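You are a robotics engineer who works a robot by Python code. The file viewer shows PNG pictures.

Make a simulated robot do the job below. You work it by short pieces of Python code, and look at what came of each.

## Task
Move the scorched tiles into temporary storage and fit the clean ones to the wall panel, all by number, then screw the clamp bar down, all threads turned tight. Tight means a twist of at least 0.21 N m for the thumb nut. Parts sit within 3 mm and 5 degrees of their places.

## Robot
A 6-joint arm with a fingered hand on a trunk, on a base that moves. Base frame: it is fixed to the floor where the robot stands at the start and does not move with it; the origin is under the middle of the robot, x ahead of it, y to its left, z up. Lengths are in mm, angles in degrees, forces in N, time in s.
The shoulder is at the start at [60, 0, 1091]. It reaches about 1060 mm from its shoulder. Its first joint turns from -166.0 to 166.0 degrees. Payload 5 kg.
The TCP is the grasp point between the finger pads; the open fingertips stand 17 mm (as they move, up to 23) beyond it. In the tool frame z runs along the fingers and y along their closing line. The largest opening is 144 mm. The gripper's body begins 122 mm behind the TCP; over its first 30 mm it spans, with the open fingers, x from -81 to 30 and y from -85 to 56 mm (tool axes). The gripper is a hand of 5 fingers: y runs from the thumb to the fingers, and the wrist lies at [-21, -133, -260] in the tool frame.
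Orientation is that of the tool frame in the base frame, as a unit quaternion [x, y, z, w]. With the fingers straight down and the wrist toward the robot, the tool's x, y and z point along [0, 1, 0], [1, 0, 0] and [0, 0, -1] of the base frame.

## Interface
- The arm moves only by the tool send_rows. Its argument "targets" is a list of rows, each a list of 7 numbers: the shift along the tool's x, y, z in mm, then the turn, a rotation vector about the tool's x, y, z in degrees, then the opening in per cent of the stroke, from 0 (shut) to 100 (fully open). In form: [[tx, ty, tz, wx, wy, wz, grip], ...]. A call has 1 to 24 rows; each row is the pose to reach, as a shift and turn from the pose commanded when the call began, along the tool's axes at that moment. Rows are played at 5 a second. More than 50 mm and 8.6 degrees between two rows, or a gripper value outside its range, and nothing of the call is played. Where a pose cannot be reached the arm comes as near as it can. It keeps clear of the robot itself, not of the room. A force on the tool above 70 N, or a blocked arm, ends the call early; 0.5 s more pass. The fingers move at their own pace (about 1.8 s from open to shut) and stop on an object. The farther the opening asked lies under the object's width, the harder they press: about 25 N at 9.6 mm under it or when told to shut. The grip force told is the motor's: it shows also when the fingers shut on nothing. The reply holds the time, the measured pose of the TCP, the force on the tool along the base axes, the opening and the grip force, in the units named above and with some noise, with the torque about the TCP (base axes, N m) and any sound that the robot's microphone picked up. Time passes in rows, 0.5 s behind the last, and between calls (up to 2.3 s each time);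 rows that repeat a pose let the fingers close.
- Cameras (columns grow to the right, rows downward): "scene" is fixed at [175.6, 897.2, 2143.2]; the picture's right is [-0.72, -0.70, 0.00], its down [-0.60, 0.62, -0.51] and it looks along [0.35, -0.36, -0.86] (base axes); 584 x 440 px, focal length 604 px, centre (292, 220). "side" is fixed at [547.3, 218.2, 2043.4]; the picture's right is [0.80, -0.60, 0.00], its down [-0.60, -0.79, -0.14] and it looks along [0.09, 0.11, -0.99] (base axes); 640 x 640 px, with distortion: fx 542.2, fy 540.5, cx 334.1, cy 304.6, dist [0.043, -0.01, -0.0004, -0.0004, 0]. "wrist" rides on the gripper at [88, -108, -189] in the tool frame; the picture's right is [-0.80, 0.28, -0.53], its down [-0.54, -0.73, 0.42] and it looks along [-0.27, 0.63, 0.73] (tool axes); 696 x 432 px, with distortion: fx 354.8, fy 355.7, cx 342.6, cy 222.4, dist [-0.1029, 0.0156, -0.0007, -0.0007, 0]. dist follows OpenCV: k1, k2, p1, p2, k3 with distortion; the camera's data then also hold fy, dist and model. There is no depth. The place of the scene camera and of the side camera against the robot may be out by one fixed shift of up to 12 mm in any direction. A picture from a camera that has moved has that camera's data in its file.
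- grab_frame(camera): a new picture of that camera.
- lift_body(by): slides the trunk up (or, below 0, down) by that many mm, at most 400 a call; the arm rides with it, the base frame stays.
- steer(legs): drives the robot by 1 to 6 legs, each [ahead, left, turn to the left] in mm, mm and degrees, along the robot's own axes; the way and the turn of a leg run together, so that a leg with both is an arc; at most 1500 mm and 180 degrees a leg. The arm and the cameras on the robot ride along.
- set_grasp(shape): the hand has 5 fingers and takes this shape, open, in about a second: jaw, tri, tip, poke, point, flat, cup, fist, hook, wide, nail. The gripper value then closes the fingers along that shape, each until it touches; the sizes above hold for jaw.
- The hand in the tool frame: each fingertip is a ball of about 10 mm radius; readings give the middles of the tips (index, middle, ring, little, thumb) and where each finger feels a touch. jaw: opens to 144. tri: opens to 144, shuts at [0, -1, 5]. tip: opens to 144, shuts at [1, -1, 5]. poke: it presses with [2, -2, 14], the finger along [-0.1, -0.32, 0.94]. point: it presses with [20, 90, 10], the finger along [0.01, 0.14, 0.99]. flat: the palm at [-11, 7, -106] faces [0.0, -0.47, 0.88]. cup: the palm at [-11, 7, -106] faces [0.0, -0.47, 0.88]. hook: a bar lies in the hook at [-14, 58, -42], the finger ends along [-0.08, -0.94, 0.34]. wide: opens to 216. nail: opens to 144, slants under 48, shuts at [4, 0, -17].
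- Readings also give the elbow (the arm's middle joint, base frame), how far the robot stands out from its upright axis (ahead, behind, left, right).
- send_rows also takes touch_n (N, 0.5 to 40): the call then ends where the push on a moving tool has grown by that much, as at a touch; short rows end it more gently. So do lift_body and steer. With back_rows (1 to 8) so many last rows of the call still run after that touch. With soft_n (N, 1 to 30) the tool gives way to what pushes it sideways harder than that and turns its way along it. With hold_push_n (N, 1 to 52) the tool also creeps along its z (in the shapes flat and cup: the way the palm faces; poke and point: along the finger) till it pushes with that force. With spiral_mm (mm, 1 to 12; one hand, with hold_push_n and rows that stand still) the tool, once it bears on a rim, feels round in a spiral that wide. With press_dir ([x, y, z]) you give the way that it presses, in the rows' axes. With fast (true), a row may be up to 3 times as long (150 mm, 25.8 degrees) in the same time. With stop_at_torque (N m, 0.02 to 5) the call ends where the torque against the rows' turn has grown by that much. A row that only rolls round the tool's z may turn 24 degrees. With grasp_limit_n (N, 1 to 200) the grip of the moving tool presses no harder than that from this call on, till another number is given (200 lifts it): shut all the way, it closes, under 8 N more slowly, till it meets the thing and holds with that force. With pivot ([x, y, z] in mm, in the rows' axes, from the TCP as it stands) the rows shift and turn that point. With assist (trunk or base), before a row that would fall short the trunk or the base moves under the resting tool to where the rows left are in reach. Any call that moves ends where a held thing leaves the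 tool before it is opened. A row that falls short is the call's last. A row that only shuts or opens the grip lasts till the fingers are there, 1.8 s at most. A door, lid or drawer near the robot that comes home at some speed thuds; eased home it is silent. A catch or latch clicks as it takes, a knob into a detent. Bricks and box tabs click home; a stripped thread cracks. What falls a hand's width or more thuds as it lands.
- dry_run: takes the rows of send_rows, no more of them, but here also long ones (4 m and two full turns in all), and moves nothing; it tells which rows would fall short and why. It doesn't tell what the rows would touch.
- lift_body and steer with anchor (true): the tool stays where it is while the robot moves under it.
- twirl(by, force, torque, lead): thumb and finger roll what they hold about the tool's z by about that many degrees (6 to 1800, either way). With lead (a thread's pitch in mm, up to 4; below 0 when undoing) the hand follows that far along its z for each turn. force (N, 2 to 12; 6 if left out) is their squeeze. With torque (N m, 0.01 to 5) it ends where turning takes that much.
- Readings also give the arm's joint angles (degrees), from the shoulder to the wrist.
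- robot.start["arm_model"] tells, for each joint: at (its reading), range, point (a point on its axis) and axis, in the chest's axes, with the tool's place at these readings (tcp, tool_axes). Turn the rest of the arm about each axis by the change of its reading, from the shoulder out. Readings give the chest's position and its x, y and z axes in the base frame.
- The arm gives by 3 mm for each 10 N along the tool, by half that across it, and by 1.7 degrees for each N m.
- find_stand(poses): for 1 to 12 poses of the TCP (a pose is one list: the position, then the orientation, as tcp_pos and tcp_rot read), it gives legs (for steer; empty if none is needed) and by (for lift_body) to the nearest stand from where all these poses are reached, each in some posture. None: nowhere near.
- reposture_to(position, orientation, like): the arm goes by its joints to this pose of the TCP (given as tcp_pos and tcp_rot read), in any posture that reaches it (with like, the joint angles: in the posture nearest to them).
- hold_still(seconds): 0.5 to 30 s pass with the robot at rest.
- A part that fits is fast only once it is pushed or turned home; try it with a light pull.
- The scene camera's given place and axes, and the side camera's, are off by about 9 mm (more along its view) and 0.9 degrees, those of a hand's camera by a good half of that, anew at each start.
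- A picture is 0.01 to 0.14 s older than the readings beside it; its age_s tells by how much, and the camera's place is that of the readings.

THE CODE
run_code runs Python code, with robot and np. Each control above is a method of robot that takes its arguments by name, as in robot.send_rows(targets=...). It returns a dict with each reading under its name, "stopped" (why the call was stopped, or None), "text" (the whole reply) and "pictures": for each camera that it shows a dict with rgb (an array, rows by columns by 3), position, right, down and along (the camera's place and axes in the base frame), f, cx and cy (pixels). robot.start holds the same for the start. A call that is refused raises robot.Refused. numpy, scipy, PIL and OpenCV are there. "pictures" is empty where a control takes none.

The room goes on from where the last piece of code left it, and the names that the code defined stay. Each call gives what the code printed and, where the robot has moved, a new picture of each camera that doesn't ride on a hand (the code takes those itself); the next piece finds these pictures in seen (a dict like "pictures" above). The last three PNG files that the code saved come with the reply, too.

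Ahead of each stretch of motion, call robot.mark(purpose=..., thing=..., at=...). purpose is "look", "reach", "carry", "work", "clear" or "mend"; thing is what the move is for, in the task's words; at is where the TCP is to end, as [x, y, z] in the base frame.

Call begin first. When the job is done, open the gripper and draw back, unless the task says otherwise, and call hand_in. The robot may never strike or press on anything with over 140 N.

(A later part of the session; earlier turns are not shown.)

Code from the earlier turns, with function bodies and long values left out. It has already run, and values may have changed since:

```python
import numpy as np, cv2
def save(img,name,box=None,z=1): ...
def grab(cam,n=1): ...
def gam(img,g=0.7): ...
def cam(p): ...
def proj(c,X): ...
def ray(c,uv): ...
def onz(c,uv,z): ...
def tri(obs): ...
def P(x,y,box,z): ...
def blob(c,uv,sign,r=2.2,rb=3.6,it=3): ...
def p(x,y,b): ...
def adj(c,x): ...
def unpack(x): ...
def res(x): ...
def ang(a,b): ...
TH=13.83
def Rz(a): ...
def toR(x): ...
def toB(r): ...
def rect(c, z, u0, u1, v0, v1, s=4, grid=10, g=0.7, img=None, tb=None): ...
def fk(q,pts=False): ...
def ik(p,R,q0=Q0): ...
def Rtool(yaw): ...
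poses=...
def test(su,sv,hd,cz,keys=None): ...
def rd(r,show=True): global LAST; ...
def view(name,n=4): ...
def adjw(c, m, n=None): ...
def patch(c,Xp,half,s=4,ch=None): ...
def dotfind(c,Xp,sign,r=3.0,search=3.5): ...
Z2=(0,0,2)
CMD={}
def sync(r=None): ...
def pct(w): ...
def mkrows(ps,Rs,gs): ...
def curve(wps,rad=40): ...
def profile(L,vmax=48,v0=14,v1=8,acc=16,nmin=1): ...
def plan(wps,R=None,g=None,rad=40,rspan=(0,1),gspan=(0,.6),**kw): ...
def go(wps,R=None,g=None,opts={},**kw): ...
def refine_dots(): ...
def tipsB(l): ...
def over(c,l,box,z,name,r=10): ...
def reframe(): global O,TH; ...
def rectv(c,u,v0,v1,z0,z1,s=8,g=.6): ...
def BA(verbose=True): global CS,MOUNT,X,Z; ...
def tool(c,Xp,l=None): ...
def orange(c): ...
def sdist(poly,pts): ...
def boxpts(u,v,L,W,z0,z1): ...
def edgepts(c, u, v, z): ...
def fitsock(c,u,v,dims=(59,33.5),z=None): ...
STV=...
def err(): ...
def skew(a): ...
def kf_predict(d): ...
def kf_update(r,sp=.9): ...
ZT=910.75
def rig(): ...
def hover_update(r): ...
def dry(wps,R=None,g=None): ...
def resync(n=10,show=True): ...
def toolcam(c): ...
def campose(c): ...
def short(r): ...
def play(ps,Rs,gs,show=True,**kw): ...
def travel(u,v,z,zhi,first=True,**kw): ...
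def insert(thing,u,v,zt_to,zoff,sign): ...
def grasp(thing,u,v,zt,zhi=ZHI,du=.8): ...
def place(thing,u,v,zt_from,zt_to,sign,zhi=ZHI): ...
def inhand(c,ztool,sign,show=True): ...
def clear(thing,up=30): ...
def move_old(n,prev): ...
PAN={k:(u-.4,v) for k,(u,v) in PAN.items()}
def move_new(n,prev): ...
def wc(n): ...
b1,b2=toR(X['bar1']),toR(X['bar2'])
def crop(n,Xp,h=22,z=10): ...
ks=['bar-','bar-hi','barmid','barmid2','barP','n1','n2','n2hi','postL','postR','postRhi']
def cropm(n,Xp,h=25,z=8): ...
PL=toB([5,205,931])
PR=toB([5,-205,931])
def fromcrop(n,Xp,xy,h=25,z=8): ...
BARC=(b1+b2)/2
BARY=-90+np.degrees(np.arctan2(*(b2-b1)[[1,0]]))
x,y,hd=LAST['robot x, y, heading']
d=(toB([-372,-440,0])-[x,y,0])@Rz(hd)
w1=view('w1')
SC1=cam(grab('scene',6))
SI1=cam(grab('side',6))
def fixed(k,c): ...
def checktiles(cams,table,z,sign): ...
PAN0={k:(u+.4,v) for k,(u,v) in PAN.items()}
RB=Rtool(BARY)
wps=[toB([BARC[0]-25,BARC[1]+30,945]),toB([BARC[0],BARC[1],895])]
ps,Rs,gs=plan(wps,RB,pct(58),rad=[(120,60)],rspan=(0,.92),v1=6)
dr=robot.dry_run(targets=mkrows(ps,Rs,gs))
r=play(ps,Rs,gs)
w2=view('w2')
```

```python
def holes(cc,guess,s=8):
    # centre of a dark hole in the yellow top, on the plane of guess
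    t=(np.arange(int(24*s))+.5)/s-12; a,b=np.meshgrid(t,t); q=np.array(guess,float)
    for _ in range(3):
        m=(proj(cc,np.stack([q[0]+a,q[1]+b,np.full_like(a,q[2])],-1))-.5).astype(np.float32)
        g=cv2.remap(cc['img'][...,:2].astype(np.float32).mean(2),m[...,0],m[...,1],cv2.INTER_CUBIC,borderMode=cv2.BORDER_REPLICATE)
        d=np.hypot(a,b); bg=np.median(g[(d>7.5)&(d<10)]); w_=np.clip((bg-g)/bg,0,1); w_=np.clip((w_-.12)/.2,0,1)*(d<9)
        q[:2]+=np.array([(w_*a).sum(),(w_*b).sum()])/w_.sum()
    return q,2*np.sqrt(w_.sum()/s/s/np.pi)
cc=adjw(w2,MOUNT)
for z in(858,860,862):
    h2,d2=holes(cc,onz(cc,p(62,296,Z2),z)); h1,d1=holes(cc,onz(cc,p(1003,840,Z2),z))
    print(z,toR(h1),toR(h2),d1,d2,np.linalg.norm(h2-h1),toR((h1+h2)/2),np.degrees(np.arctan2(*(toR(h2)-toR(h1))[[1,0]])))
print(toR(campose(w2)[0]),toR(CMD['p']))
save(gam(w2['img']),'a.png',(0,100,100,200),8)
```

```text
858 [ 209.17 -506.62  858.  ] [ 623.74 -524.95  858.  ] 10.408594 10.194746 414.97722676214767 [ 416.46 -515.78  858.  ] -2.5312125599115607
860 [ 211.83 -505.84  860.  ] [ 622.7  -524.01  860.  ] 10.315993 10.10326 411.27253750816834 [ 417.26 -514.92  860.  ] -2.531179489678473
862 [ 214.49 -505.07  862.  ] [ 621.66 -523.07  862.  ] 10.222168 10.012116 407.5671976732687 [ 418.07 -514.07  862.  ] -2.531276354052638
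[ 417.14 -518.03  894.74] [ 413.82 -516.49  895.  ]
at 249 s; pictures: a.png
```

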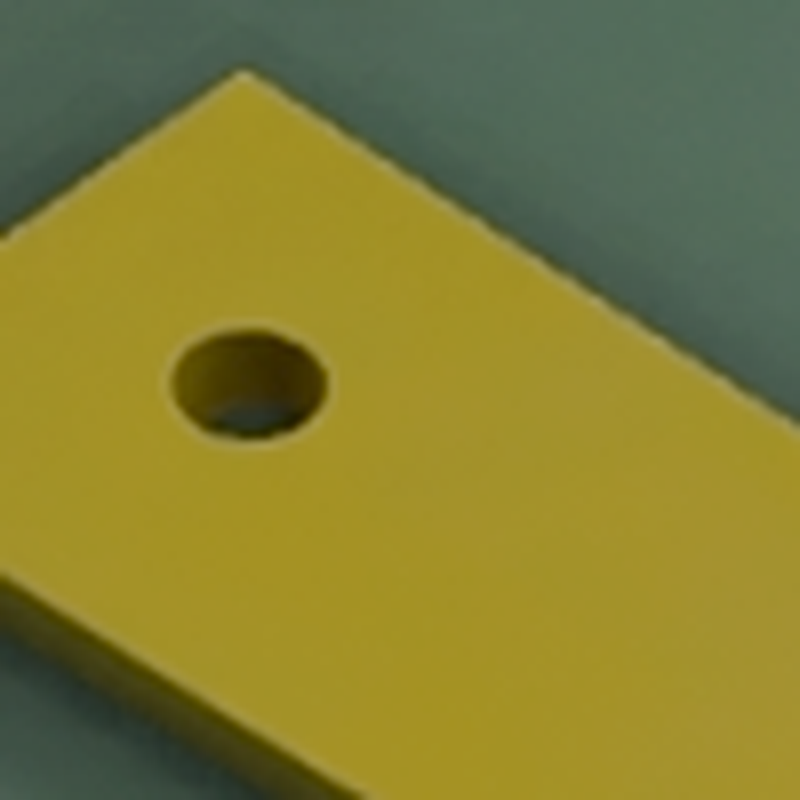

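```python
tg=toB([415,-516,0]); zs=[889,884,879,874,870,868,866,864,862,860]
r=play([tg+[0,0,z] for z in zs],[RB]*len(zs),[pct(56)]*len(zs),touch_n=3); print(r['text'])
```

```text
t 251.4 stop stopped in row 8: the force on the tool changed by as much as was asked; the commanded pose now lies on the row's line, as far along as the tool got rig [ 415.14 -516.87  867.  ] rot [  0.08  -0.1  -92.46] F [ 1.07 -0.68  0.4 ] M [ 0.02 -0.    0.  ] w 56.8 gf 0.1
   cmd [ 415.11 -515.93  867.25] rot [ -0.14   0.04 -92.43] was off [0.11 0.07 7.25] meas-cmd [ 0.03 -0.93 -0.25] rms 0.46 60
clock: 251.4
tcp_pos: [1096.0, 149.9, 867.0]
tcp_rot: [0.995, 0.1, 0.001, 0.0]
contact_force: [1.2, -0.4, 0.4]
torque: [0.02, 0.0, 0.0]
grip_width: 56.8
grip_force: 0.1
shape: tri
fingertips: [[12.0, 38.0, 5.6], [-11.9, 37.6, 5.8], [-35.3, -10.4, -78.1], [-50.8, -10.4, -87.7], [-0.1, -39.6, 3.4]]
touch: [-, -, -, -, [4.8, -43.7, 16.6]]
joint angles: [-4.6, 54.8, 0.0, 52.1, -66.6, 96.7, 76.5]
elbow: [661.0, 144.7, 1212.3]
joints allow a turn about the tool's z of: [10.0, -70.0]
trunk travel left (down, up): [-448.0, 142.0]
robot x, y, heading: [312.2, 31.0, 13.9]
stands out: [901.0, 319.0, 319.0, 319.0]
chest position: [312.9, 33.6, 1038.2]
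chest axes: [[0.9703, 0.2417, -0.0018], [-0.2417, 0.9704, -0.0005], [0.0016, 0.0009, 1.0]]
stopped in row 8: the force on the tool changed by as much as was asked; the commanded pose now lies on the row's line, as far along as the tool got
at 251 s; pictures: scene, side
```

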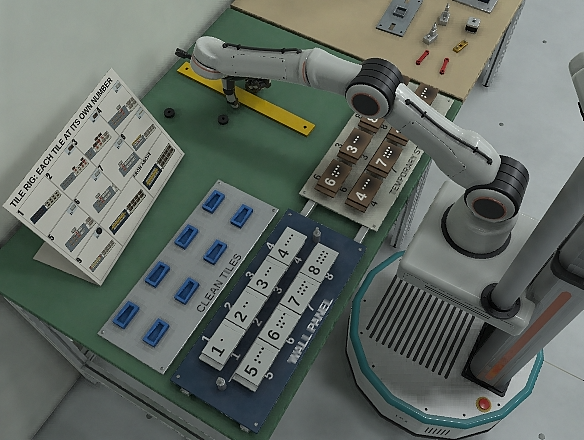

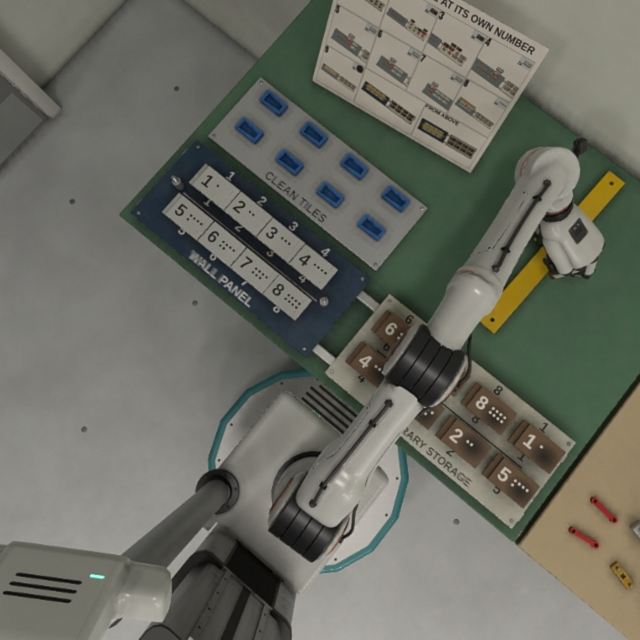

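```python
a=CMD['p']-[0,0,2.2]; GB=pct(30)
r=play([a,a,a],[RB]*3,[pct(56),GB,GB]); print(r['text'])
w3=view('w3'); save(gam(w3['img']),'a.png',None,2); save(gam(w3['img'],.55),'b.png',(270,210,410,400),6)
```

```text
t 252.5 stop None rig [ 416.98 -514.85  866.4 ] rot [  0.16  -0.2  -92.35] F [1.09 1.48 3.7 ] M [ 0.05 -0.02  0.06] w 43.6 gf 24.7
      meas-cmd [1.87 1.09 1.35]
clock: 252.5
tcp_pos: [1097.3, 152.3, 866.4]
tcp_rot: [0.995, 0.101, 0.002, 0.0]
contact_force: [0.7, 1.7, 3.7]
mean force: [-0.07, -0.11, 3.62]
torque: [0.05, -0.01, 0.06]
grip_width: 43.6
grip_force: 24.7
shape: tri
fingertips: [[11.0, 29.3, 4.3], [-13.1, 28.7, 4.0], [-35.2, -10.0, -81.6], [-50.7, -10.9, -92.4], [-0.5, -28.9, 2.9]]
touch: [[11.6, 21.8, 6.7], [-13.2, 21.9, 6.8], -, -, [-0.2, -22.5, 6.7]]
joint angles: [-4.7, 54.7, 0.0, 52.3, -66.5, 96.4, 76.8]
elbow: [661.0, 144.7, 1212.3]
joints allow a turn about the tool's z of: [20.0, -70.0]
trunk travel left (down, up): [-448.0, 142.0]
robot x, y, heading: [312.2, 31.0, 13.9]
stands out: [901.0, 319.0, 319.0, 319.0]
chest position: [312.8, 33.7, 1038.2]
chest axes: [[0.9703, 0.2418, -0.0017], [-0.2418, 0.9703, -0.0006], [0.0015, 0.001, 1.0]]
at 252 s; pictures: scene, side, a.png, b.png
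```

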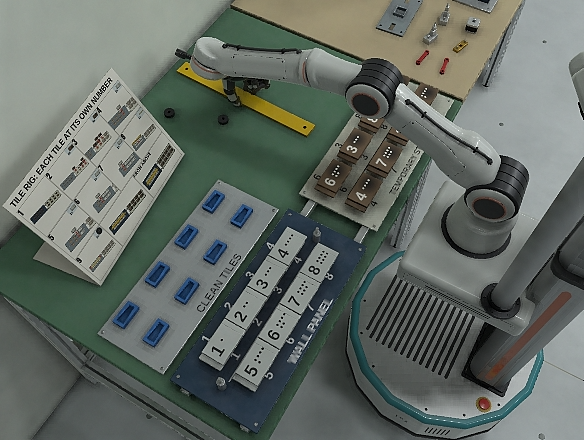

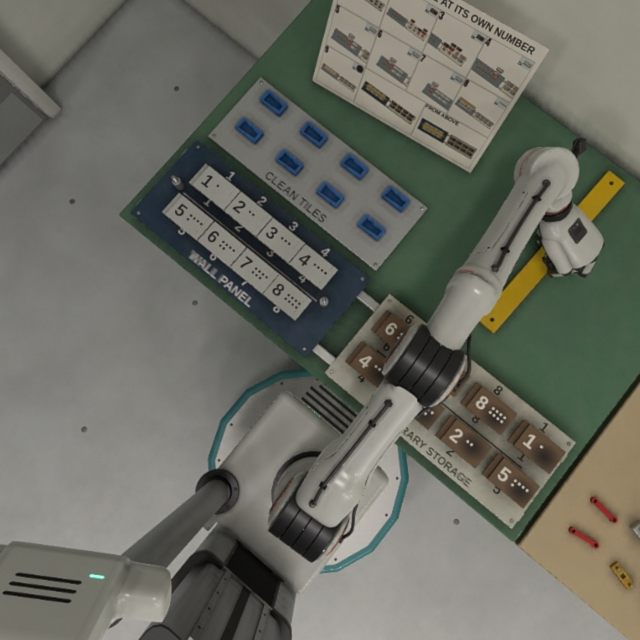

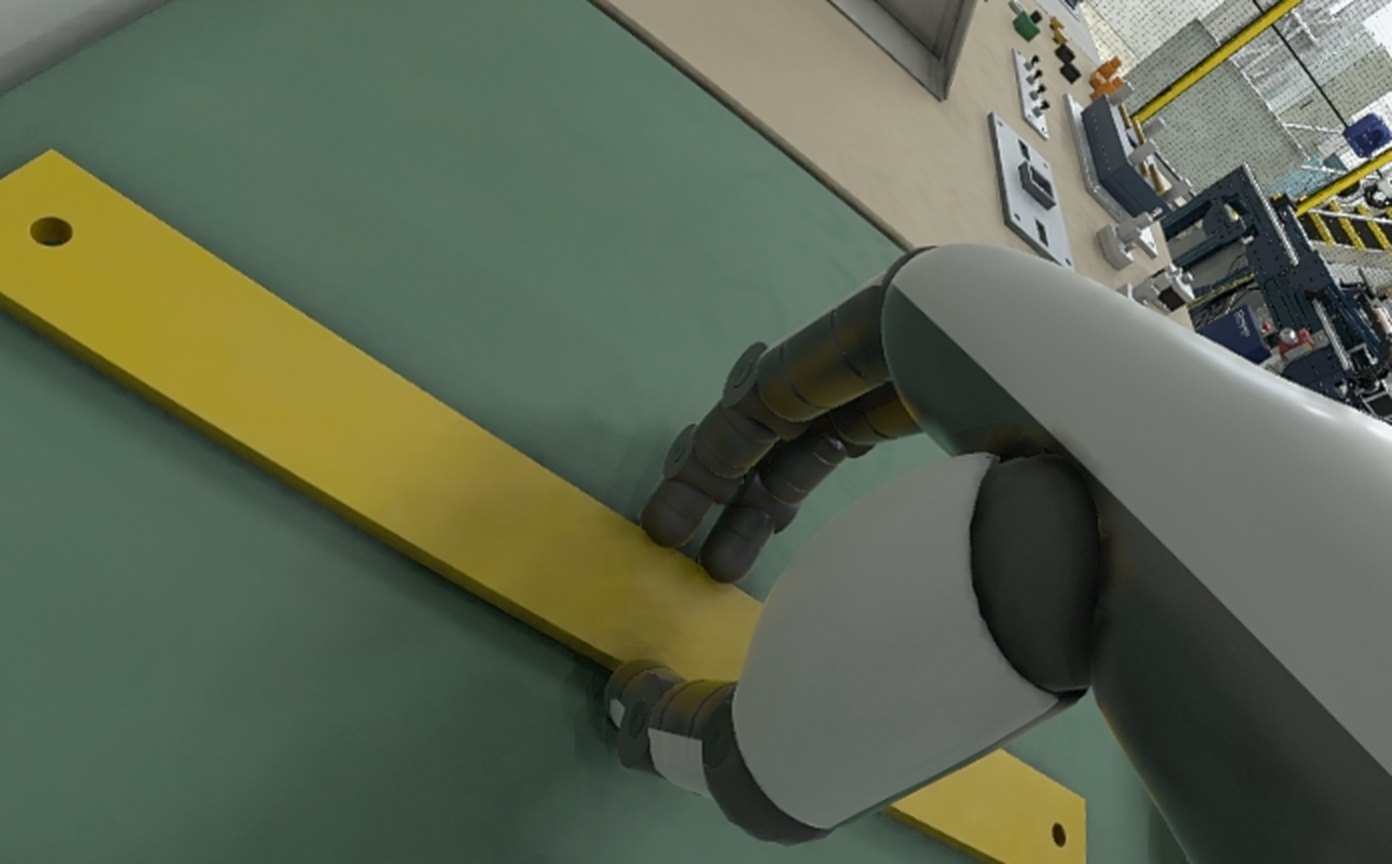

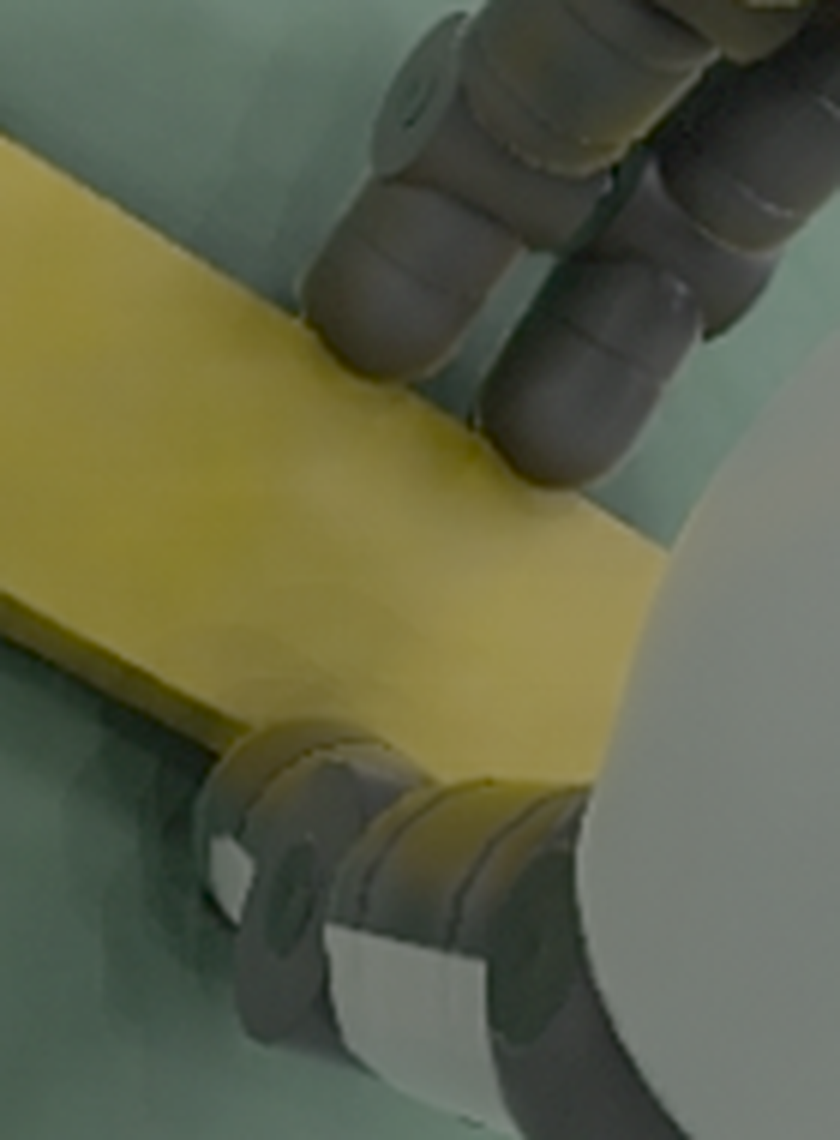

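```python
def barpose(c,show=True,g=None):
    cc=toolcam(c); z=7.
    g1,g2=g or (np.array([-205,-1,7.]),np.array([205,-1,7.]))
    for _ in range(3):
        h1,d1=holes(cc,g1); h2,d2=holes(cc,g2); r1=h1-cc['C']; r2=h2-cc['C']; k=410/np.linalg.norm(h2-h1)
        g1=cc['C']+k*r1; g2=cc['C']+k*r2
    if show: print('   holes in tool',g1,g2,'yaw',round(np.degrees(np.arctan2(g2[1]-g1[1],410)),2),'d',round(float(d1),1),round(float(d2),1))
    return g1,g2
cc=toolcam(w3); G3=barpose(w3,g=(onz(cc,p(1059,835,Z2),6.5),onz(cc,p(51,231,Z2),6.5)))
robot.mark(purpose='carry',thing='clamp bar',at=toB([5,0,927]).tolist())
a=CMD['p'].copy()
r=play([a+[0,0,z] for z in(2,4,6,8,10)],[RB]*5,[GB]*5); print(r['text'])
w4=view('w4'); G4=barpose(w4,g=G3); save(gam(w4['img']),'a.png',None,2); save(gam(w4['img'],.55),'b.png',(270,210,410,400),6)
```

```text
holes in tool [-204.73   -2.31    5.55] [205.27  -2.26   5.55] yaw 0.01 d 10.3 10.0
t 254.1 stop None rig [ 416.45 -516.57  876.5 ] rot [  0.08  -0.1  -92.46] F [ 0.63 -0.36  0.1 ] M [ 0.01 -0.   -0.02] w 32.8 gf 8.5
      meas-cmd [ 1.34 -0.64  1.45]
clock: 254.1
tcp_pos: [1097.2, 150.5, 876.5]
tcp_rot: [0.995, 0.1, 0.001, 0.0]
contact_force: [0.7, -0.2, 0.1]
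torque: [0.01, 0.0, -0.02]
grip_width: 32.8
grip_force: 8.5
shape: tri
fingertips: [[12.4, 23.3, 4.7], [-11.5, 23.2, 4.2], [-35.8, -6.4, -93.3], [-52.9, -7.0, -100.5], [1.4, -19.9, 2.0]]
joint angles: [-4.6, 54.3, 0.0, 51.8, -66.9, 97.5, 75.7]
elbow: [662.4, 147.1, 1212.2]
joints allow a turn about the tool's z of: [10.0, -70.0]
trunk travel left (down, up): [-448.0, 142.0]
robot x, y, heading: [312.2, 31.0, 13.9]
stands out: [901.0, 319.0, 319.0, 319.0]
chest position: [312.9, 33.6, 1038.3]
chest axes: [[0.9704, 0.2417, -0.0018], [-0.2417, 0.9704, -0.0004], [0.0016, 0.0008, 1.0]]
   holes in tool [-210.3   -11.02    4.96] [199.7   -9.35   4.96] yaw 0.23 d 0.3 9.5
at 254 s; pictures: scene, side, a.png, b.png
```

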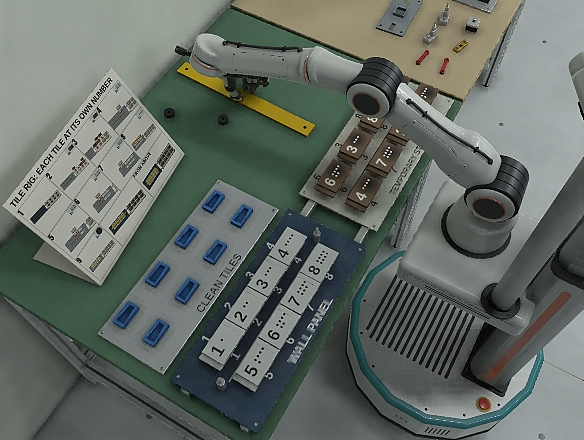

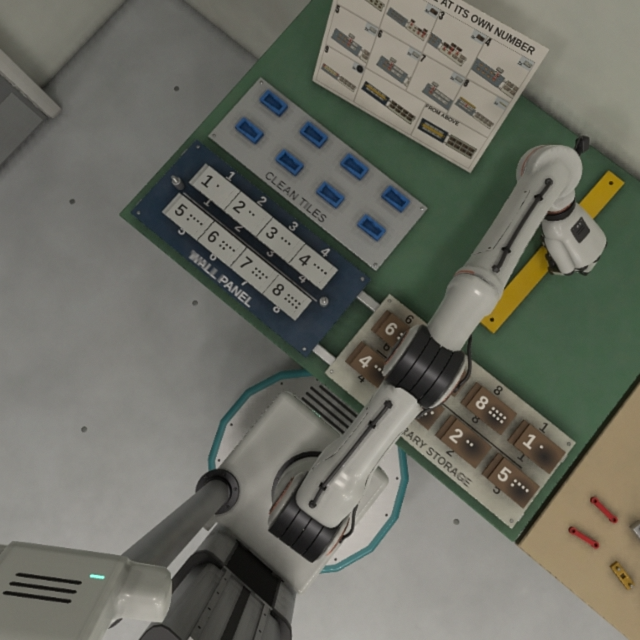

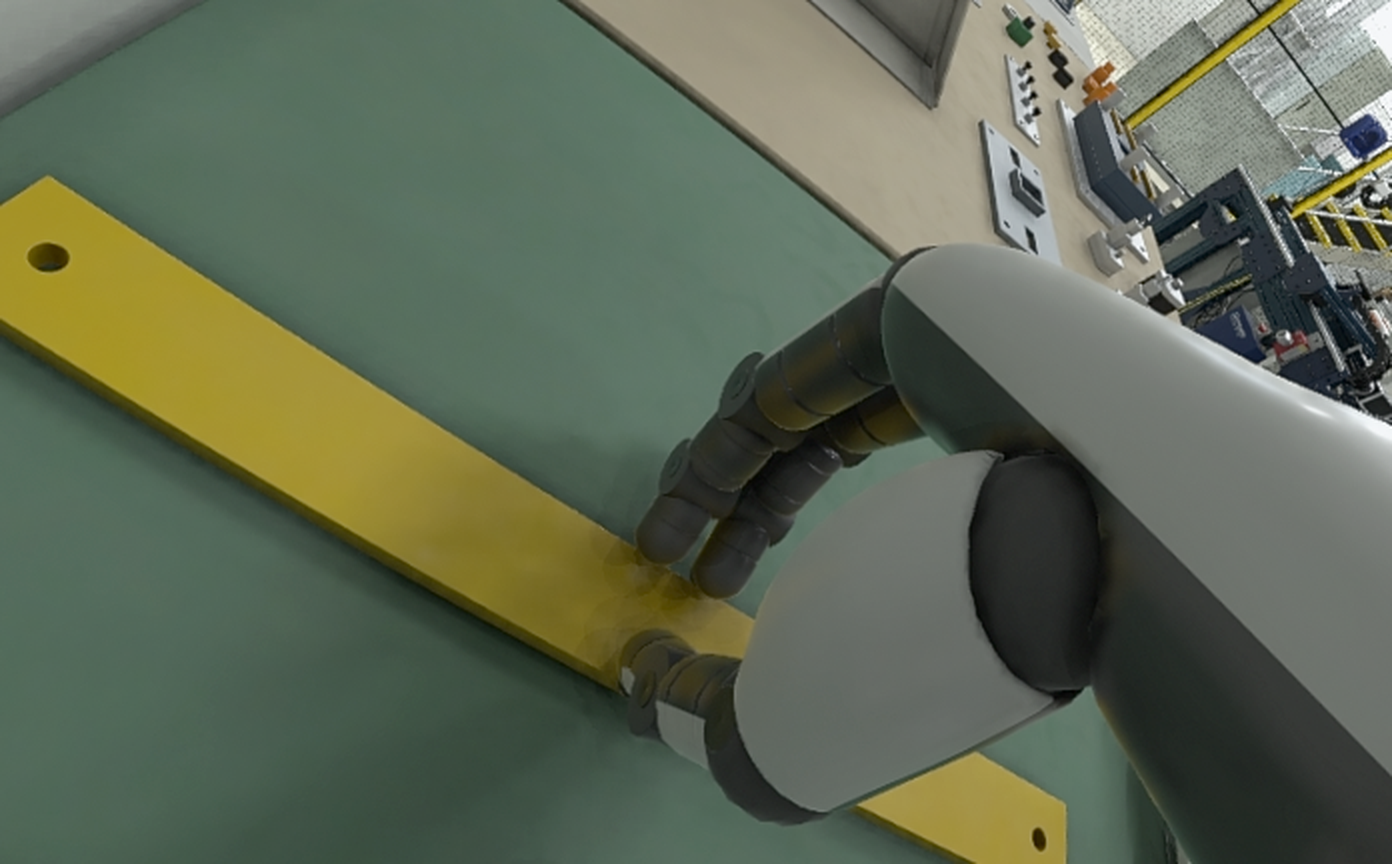

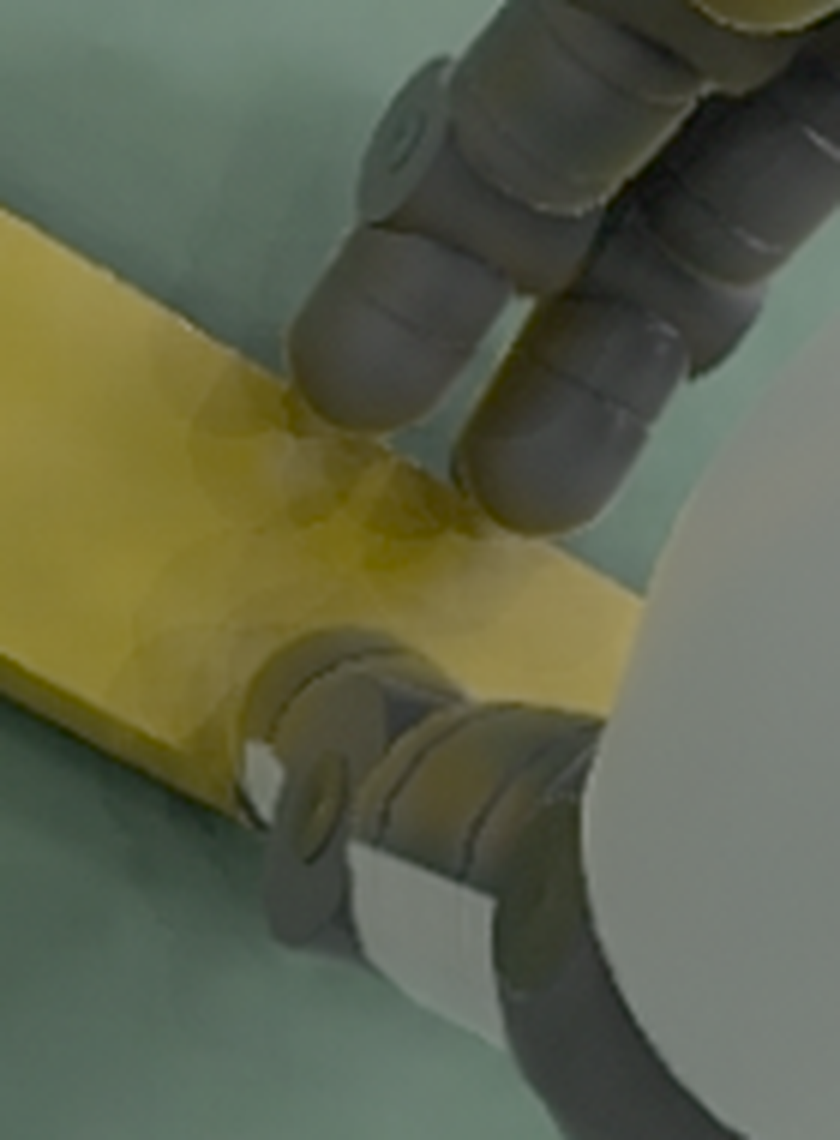

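```python
robot.mark(purpose='mend',thing='clamp bar',at=toB([BARC[0],BARC[1],866]).tolist())
a=CMD['p'].copy()
play([a+[0,0,6],a+[0,0,14]],[RB]*2,[pct(45),pct(60)])
r=rd(robot.set_grasp(shape='nail')); print(r['fingertips']); CMD['g']=100
r=play([CMD['p']]*2,[RB]*2,[100*50/144]*2); print(r['text'])
w5=view('w5'); save(gam(w5['img']),'a.png',None,2); save(gam(w5['img'],.55),'b.png',(270,190,430,400),6)
over(adjw(w5,MOUNT),w5['last'],(270,190,430,400),6,'c.png')
```

```text
t 255.0 stop None rig [ 415.55 -515.63  889.1 ] rot [  0.16  -0.2  -92.46] F [ 0.14  0.58 -0.6 ] M [-0.01  0.01 -0.02] w 56.2 gf 0.0
      meas-cmd [0.44 0.31 0.05]
t 255.9 stop None rig [ 415.45 -515.6   888.8 ] rot [  0.08  -0.1  -92.46] F [-0.29 -0.34  0.2 ] M [0.02 0.03 0.02] w 138.9 gf 0.1
[[1.2, 81.1, 3.7], [-12.3, -5.7, -61.7], [-35.3, -9.6, -78.8], [-53.0, -12.6, -88.2], [0.0, -80.4, 2.8]]
t 258.1 stop None rig [ 415.43 -515.7   888.7 ] rot [  0.08  -0.1  -92.46] F [0.29 0.34 0.4 ] M [ 0.01 -0.   -0.02] w 50.0 gf 0.1
      meas-cmd [ 0.32  0.23 -0.35]
clock: 258.1
tcp_pos: [1096.0, 151.1, 888.7]
tcp_rot: [0.995, 0.1, 0.001, 0.0]
contact_force: [0.2, 0.4, 0.4]
mean force: [-0.04, -0.08, -0.04]
torque: [0.01, 0.0, -0.02]
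grip_width: 50.0
grip_force: 0.1
shape: nail
fingertips: [[1.8, 35.6, -13.8], [-12.7, -4.5, -67.5], [-35.3, -9.6, -78.8], [-53.0, -12.6, -88.2], [1.9, -36.1, -16.4]]
joint angles: [-4.6, 53.8, 0.0, 50.7, -67.5, 99.2, 74.0]
elbow: [660.4, 149.9, 1217.6]
joints allow a turn about the tool's z of: [10.0, -80.0]
trunk travel left (down, up): [-448.0, 142.0]
robot x, y, heading: [312.2, 31.0, 13.9]
stands out: [901.0, 319.0, 319.0, 319.0]
chest position: [312.9, 33.7, 1038.2]
chest axes: [[0.9704, 0.2417, -0.0018], [-0.2417, 0.9704, -0.0005], [0.0017, 0.0009, 1.0]]
at 258 s; pictures: scene, side, a.png, b.png, c.png
```

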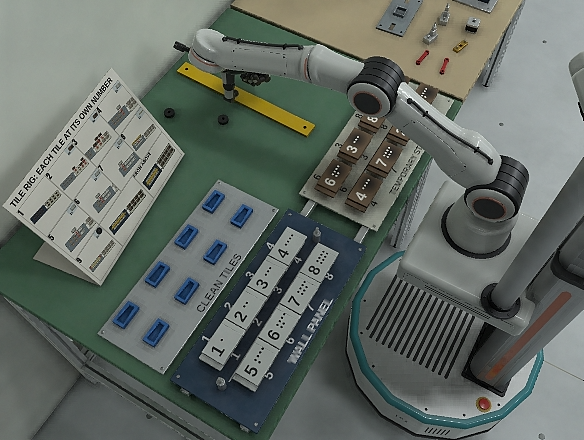

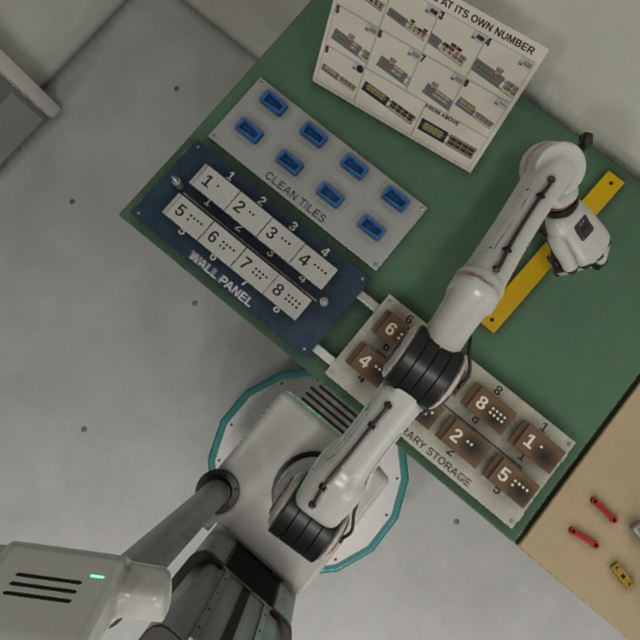

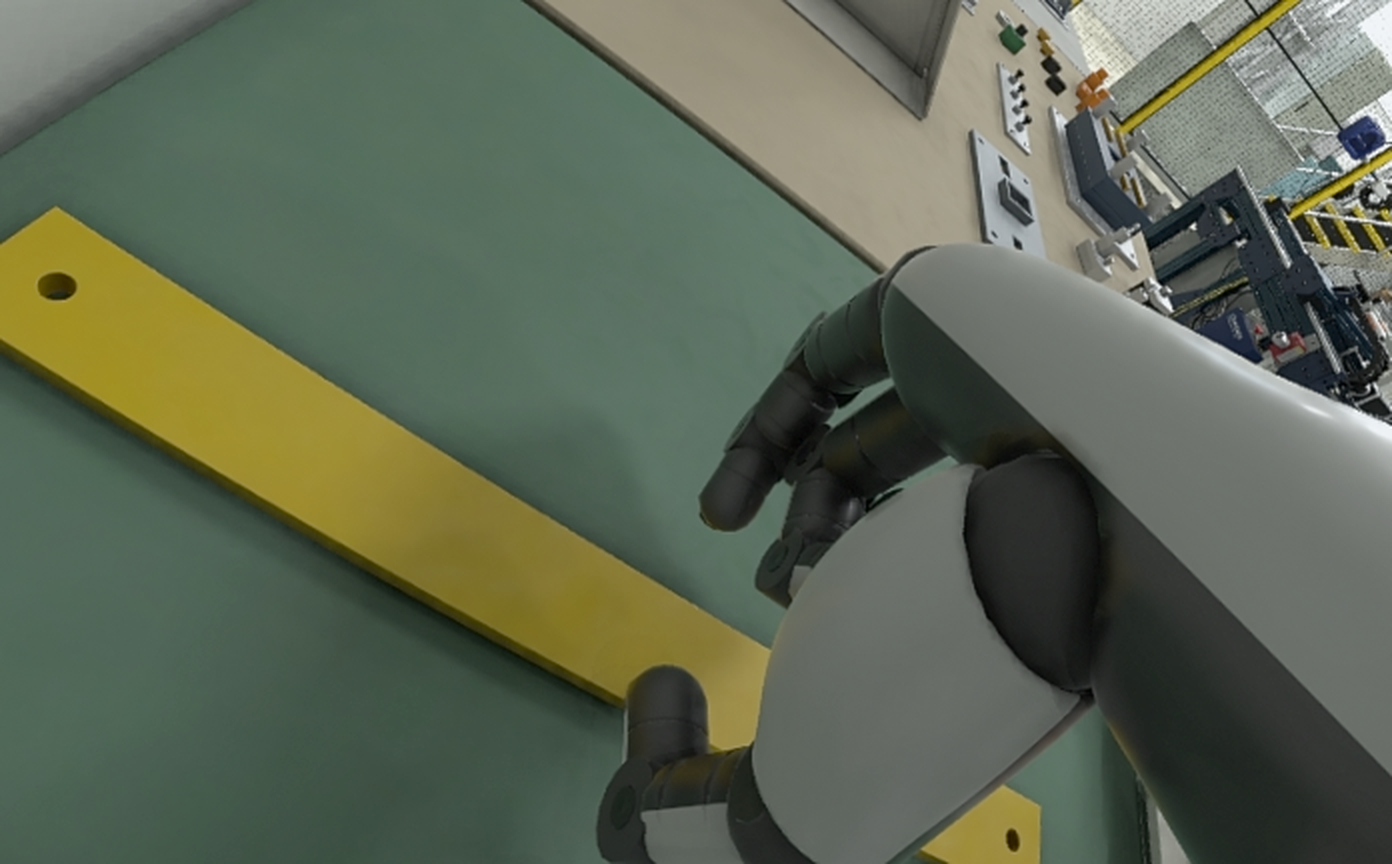

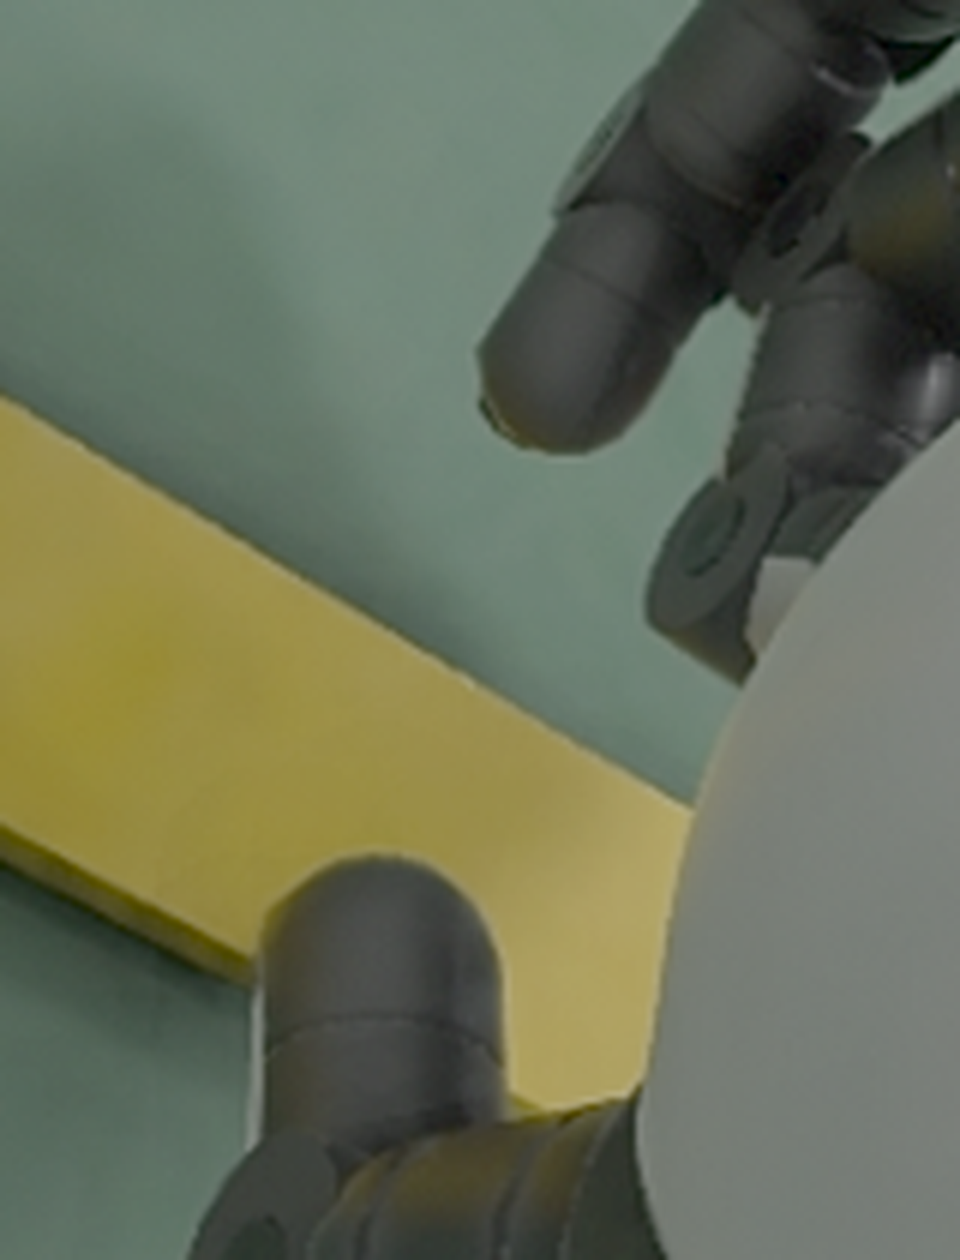

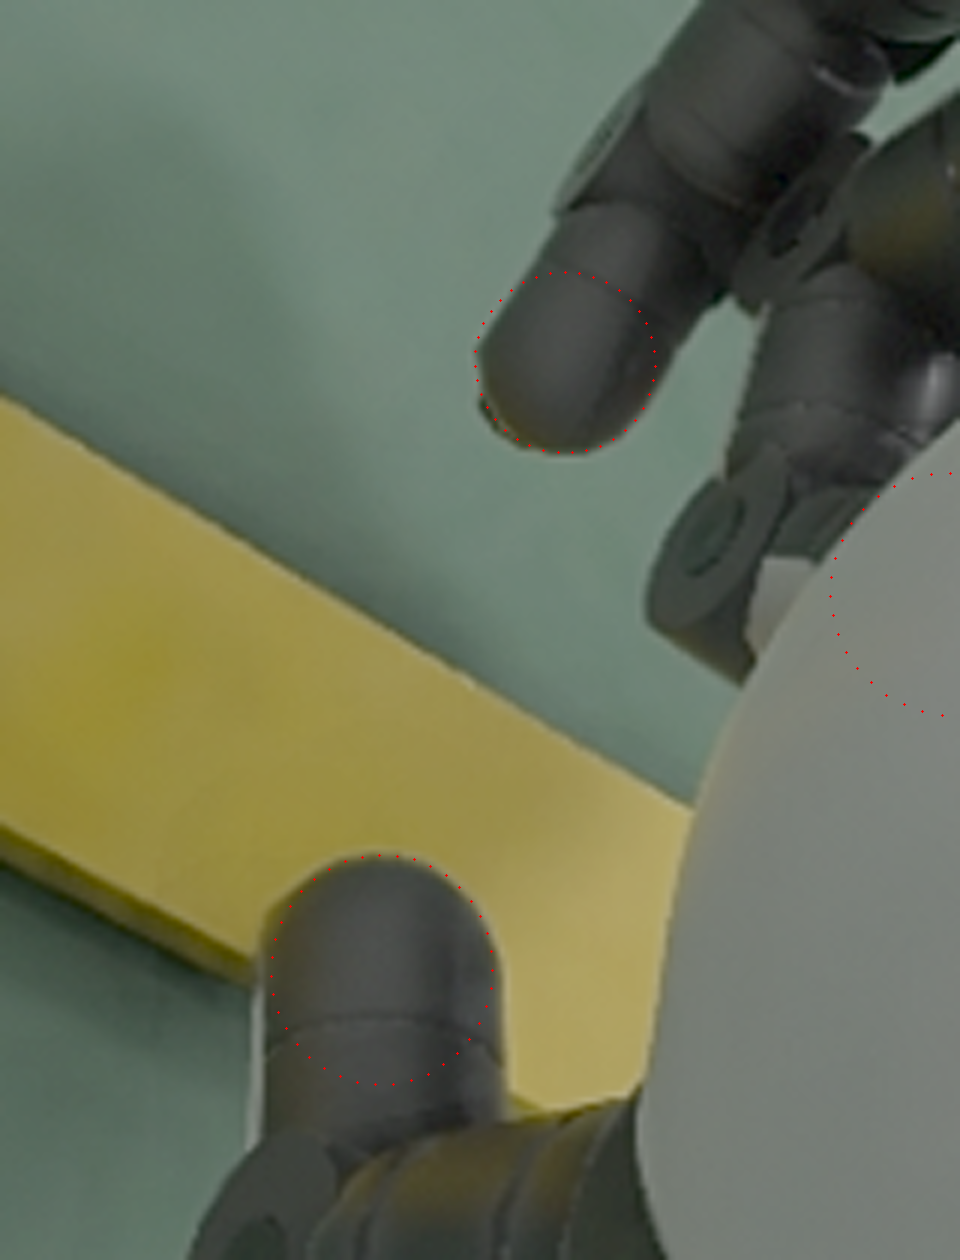

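```python
cc=toolcam(w5); G5=barpose(w5,g=(onz(cc,p(1013,840,Z2),28),onz(cc,p(57,286,Z2),28)))
mid=(G5[0]+G5[1])/2+[0,2.0,0]; sh=np.array([mid[0]-1.9,mid[1]+.25,0]); print(sh)
tg=CMD['p']+RB@sh; tg[2]=0; zs=[884,879,874,869,864,859,855,852,850,848,846,844,842]
NG=100*51/144
r=play([tg+[0,0,z] for z in zs],[RB]*len(zs),[NG]*len(zs),touch_n=3); print(r['text'])
w6=view('w6'); save(gam(w6['img'],.55),'b.png',(270,190,430,400),6)
```

```text
holes in tool [-204.72   -3.63   28.5 ] [205.28  -4.19  28.5 ] yaw -0.08 d 10.3 10.0
[-1.62 -1.66  0.  ]
t 261.2 stop stopped in row 13: the force on the tool changed by as much as was asked; the commanded pose now lies on the row's line, as far along as the tool got rig [ 413.31 -514.25  849.4 ] rot [  0.06  -0.28 -92.46] F [-0.48 -0.29  1.6 ] M [-0.05 -0.03 -0.01] w 50.5 gf 0.0
   cmd [ 413.96 -514.03  847.29] rot [  0.08  -0.   -92.47] was off [0.4  0.18 5.29] meas-cmd [-0.65 -0.22  2.11] rms 0.52 65
clock: 261.2
tcp_pos: [1093.6, 152.0, 849.4]
tcp_rot: [0.995, 0.1, 0.002, 0.001]
contact_force: [-0.4, -0.4, 1.6]
torque: [-0.04, -0.04, -0.01]
grip_width: 50.5
grip_force: 0.0
shape: nail
fingertips: [[2.4, 35.0, -12.9], [-12.7, -4.5, -67.5], [-35.3, -9.6, -78.8], [-53.0, -12.6, -88.2], [0.4, -36.6, -14.7]]
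touch: [[5.5, 31.1, -2.3], -, -, -, -]
joint angles: [-4.8, 55.4, 0.0, 53.8, -66.0, 94.5, 79.1]
elbow: [666.4, 147.3, 1205.9]
joints allow a turn about the tool's z of: [20.0, -70.0]
trunk travel left (down, up): [-448.0, 142.0]
robot x, y, heading: [312.2, 31.0, 13.9]
stands out: [899.0, 319.0, 319.0, 319.0]
chest position: [312.8, 33.7, 1038.2]
chest axes: [[0.9703, 0.2417, -0.0017], [-0.2417, 0.9703, -0.0005], [0.0015, 0.0009, 1.0]]
stopped in row 13: the force on the tool changed by as much as was asked; the commanded pose now lies on the row's line, as far along as the tool got
at 261 s; pictures: scene, side, b.png
```

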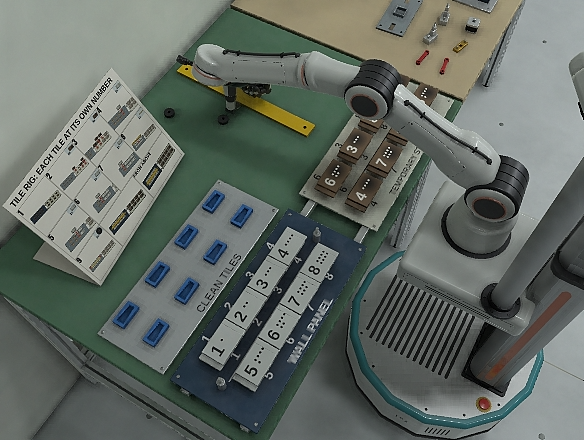

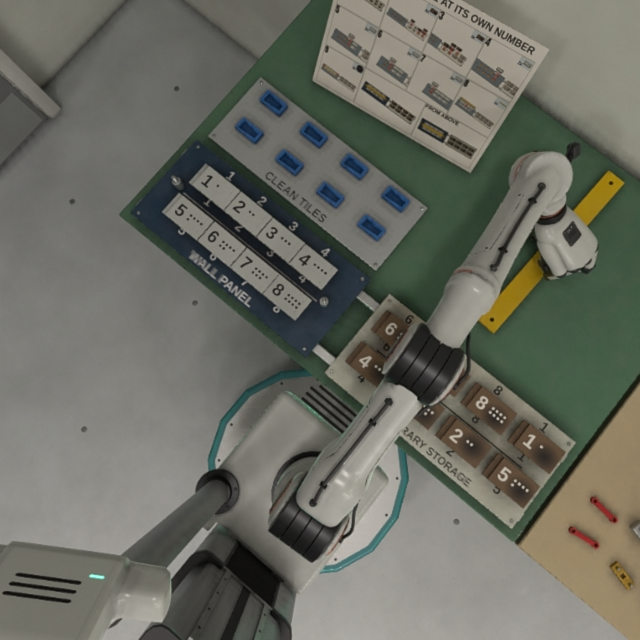

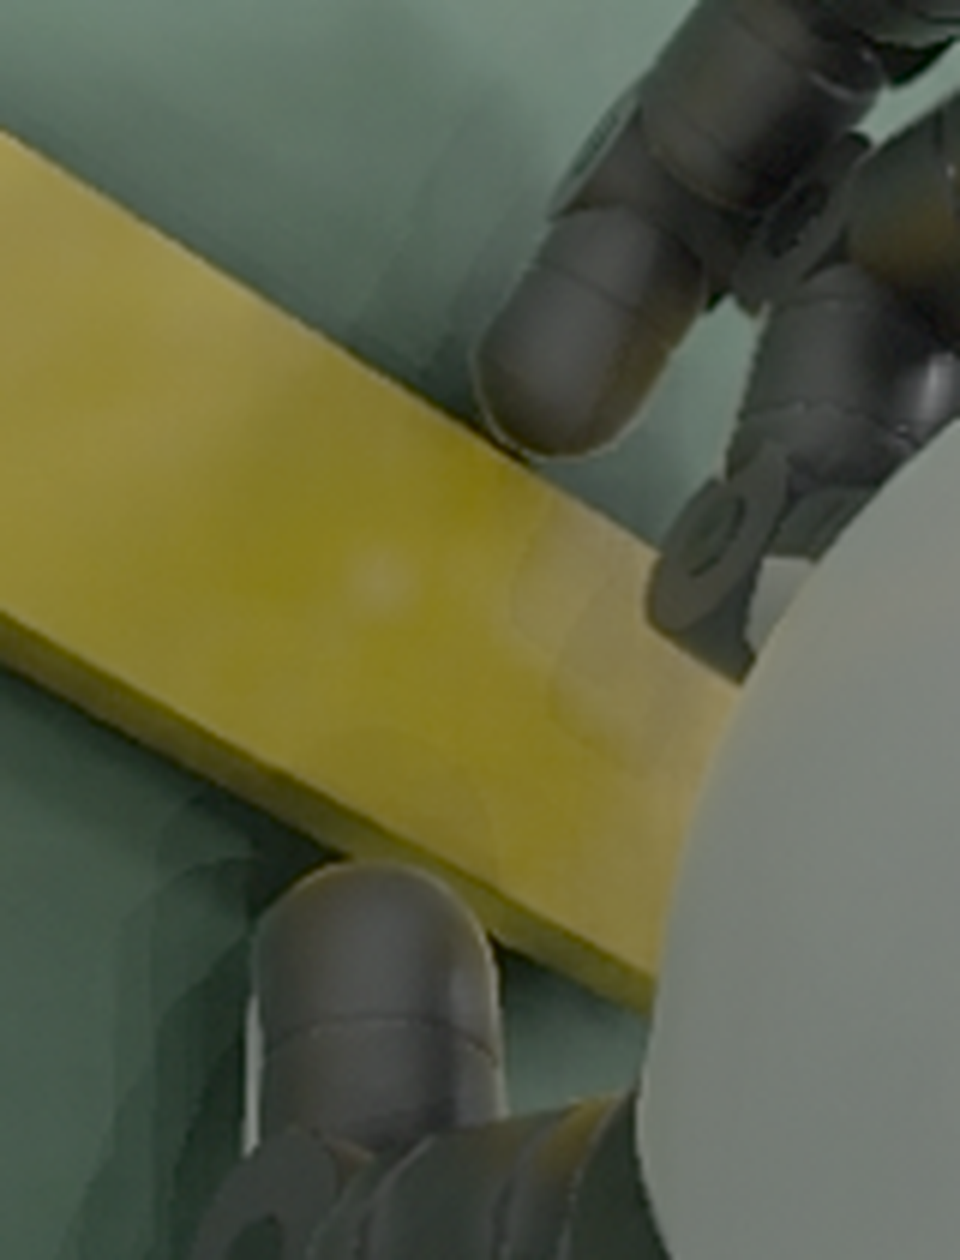

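```python
a=CMD['p'].copy()
r=play([a]*7,[RB]*7,[NG,NG,NG,0,0,0,0],hold_push_n=5,grasp_limit_n=10); print(r['text'])
w7=view('w7'); save(gam(w7['img'],.55),'b.png',(270,190,430,400),6); save(gam(w7['img']),'a.png',None,2)
```

```text
t 263.1 stop None rig [ 413.24 -512.89  844.3 ] rot [  0.06  -0.28 -92.46] F [-0.63 -1.7   3.4 ] M [-0.04  0.01  0.01] w 39.9 gf 10.2
   cmd [ 412.92 -513.97  842.53] rot [ -0.1    0.05 -92.44] was off [-1.04  0.05 -4.76] meas-cmd [0.31 1.08 1.77] rms 0.75 70
clock: 263.1
tcp_pos: [1093.2, 153.3, 844.3]
tcp_rot: [0.995, 0.1, 0.002, 0.001]
contact_force: [-0.2, -1.8, 3.4]
mean force: [0.33, -0.95, 2.55]
torque: [-0.04, 0.0, 0.01]
grip_width: 39.9
grip_force: 10.2
shape: nail
fingertips: [[2.5, 29.0, -15.1], [-13.6, -4.5, -74.9], [-35.2, -10.2, -84.4], [-50.3, -10.9, -92.7], [4.2, -29.9, -18.1]]
touch: [[3.8, 22.6, -14.3], -, -, -, [3.1, -20.6, -15.6]]
joint angles: [-4.8, 55.5, 0.0, 54.2, -65.8, 93.9, 79.7]
elbow: [666.4, 147.3, 1205.9]
joints allow a turn about the tool's z of: [20.0, -70.0]
trunk travel left (down, up): [-448.0, 142.0]
robot x, y, heading: [312.2, 31.0, 13.9]
stands out: [899.0, 319.0, 319.0, 319.0]
chest position: [312.7, 33.5, 1038.2]
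chest axes: [[0.9704, 0.2416, -0.0016], [-0.2416, 0.9704, -0.0004], [0.0015, 0.0007, 1.0]]
at 263 s; pictures: scene, side, b.png, a.png
```

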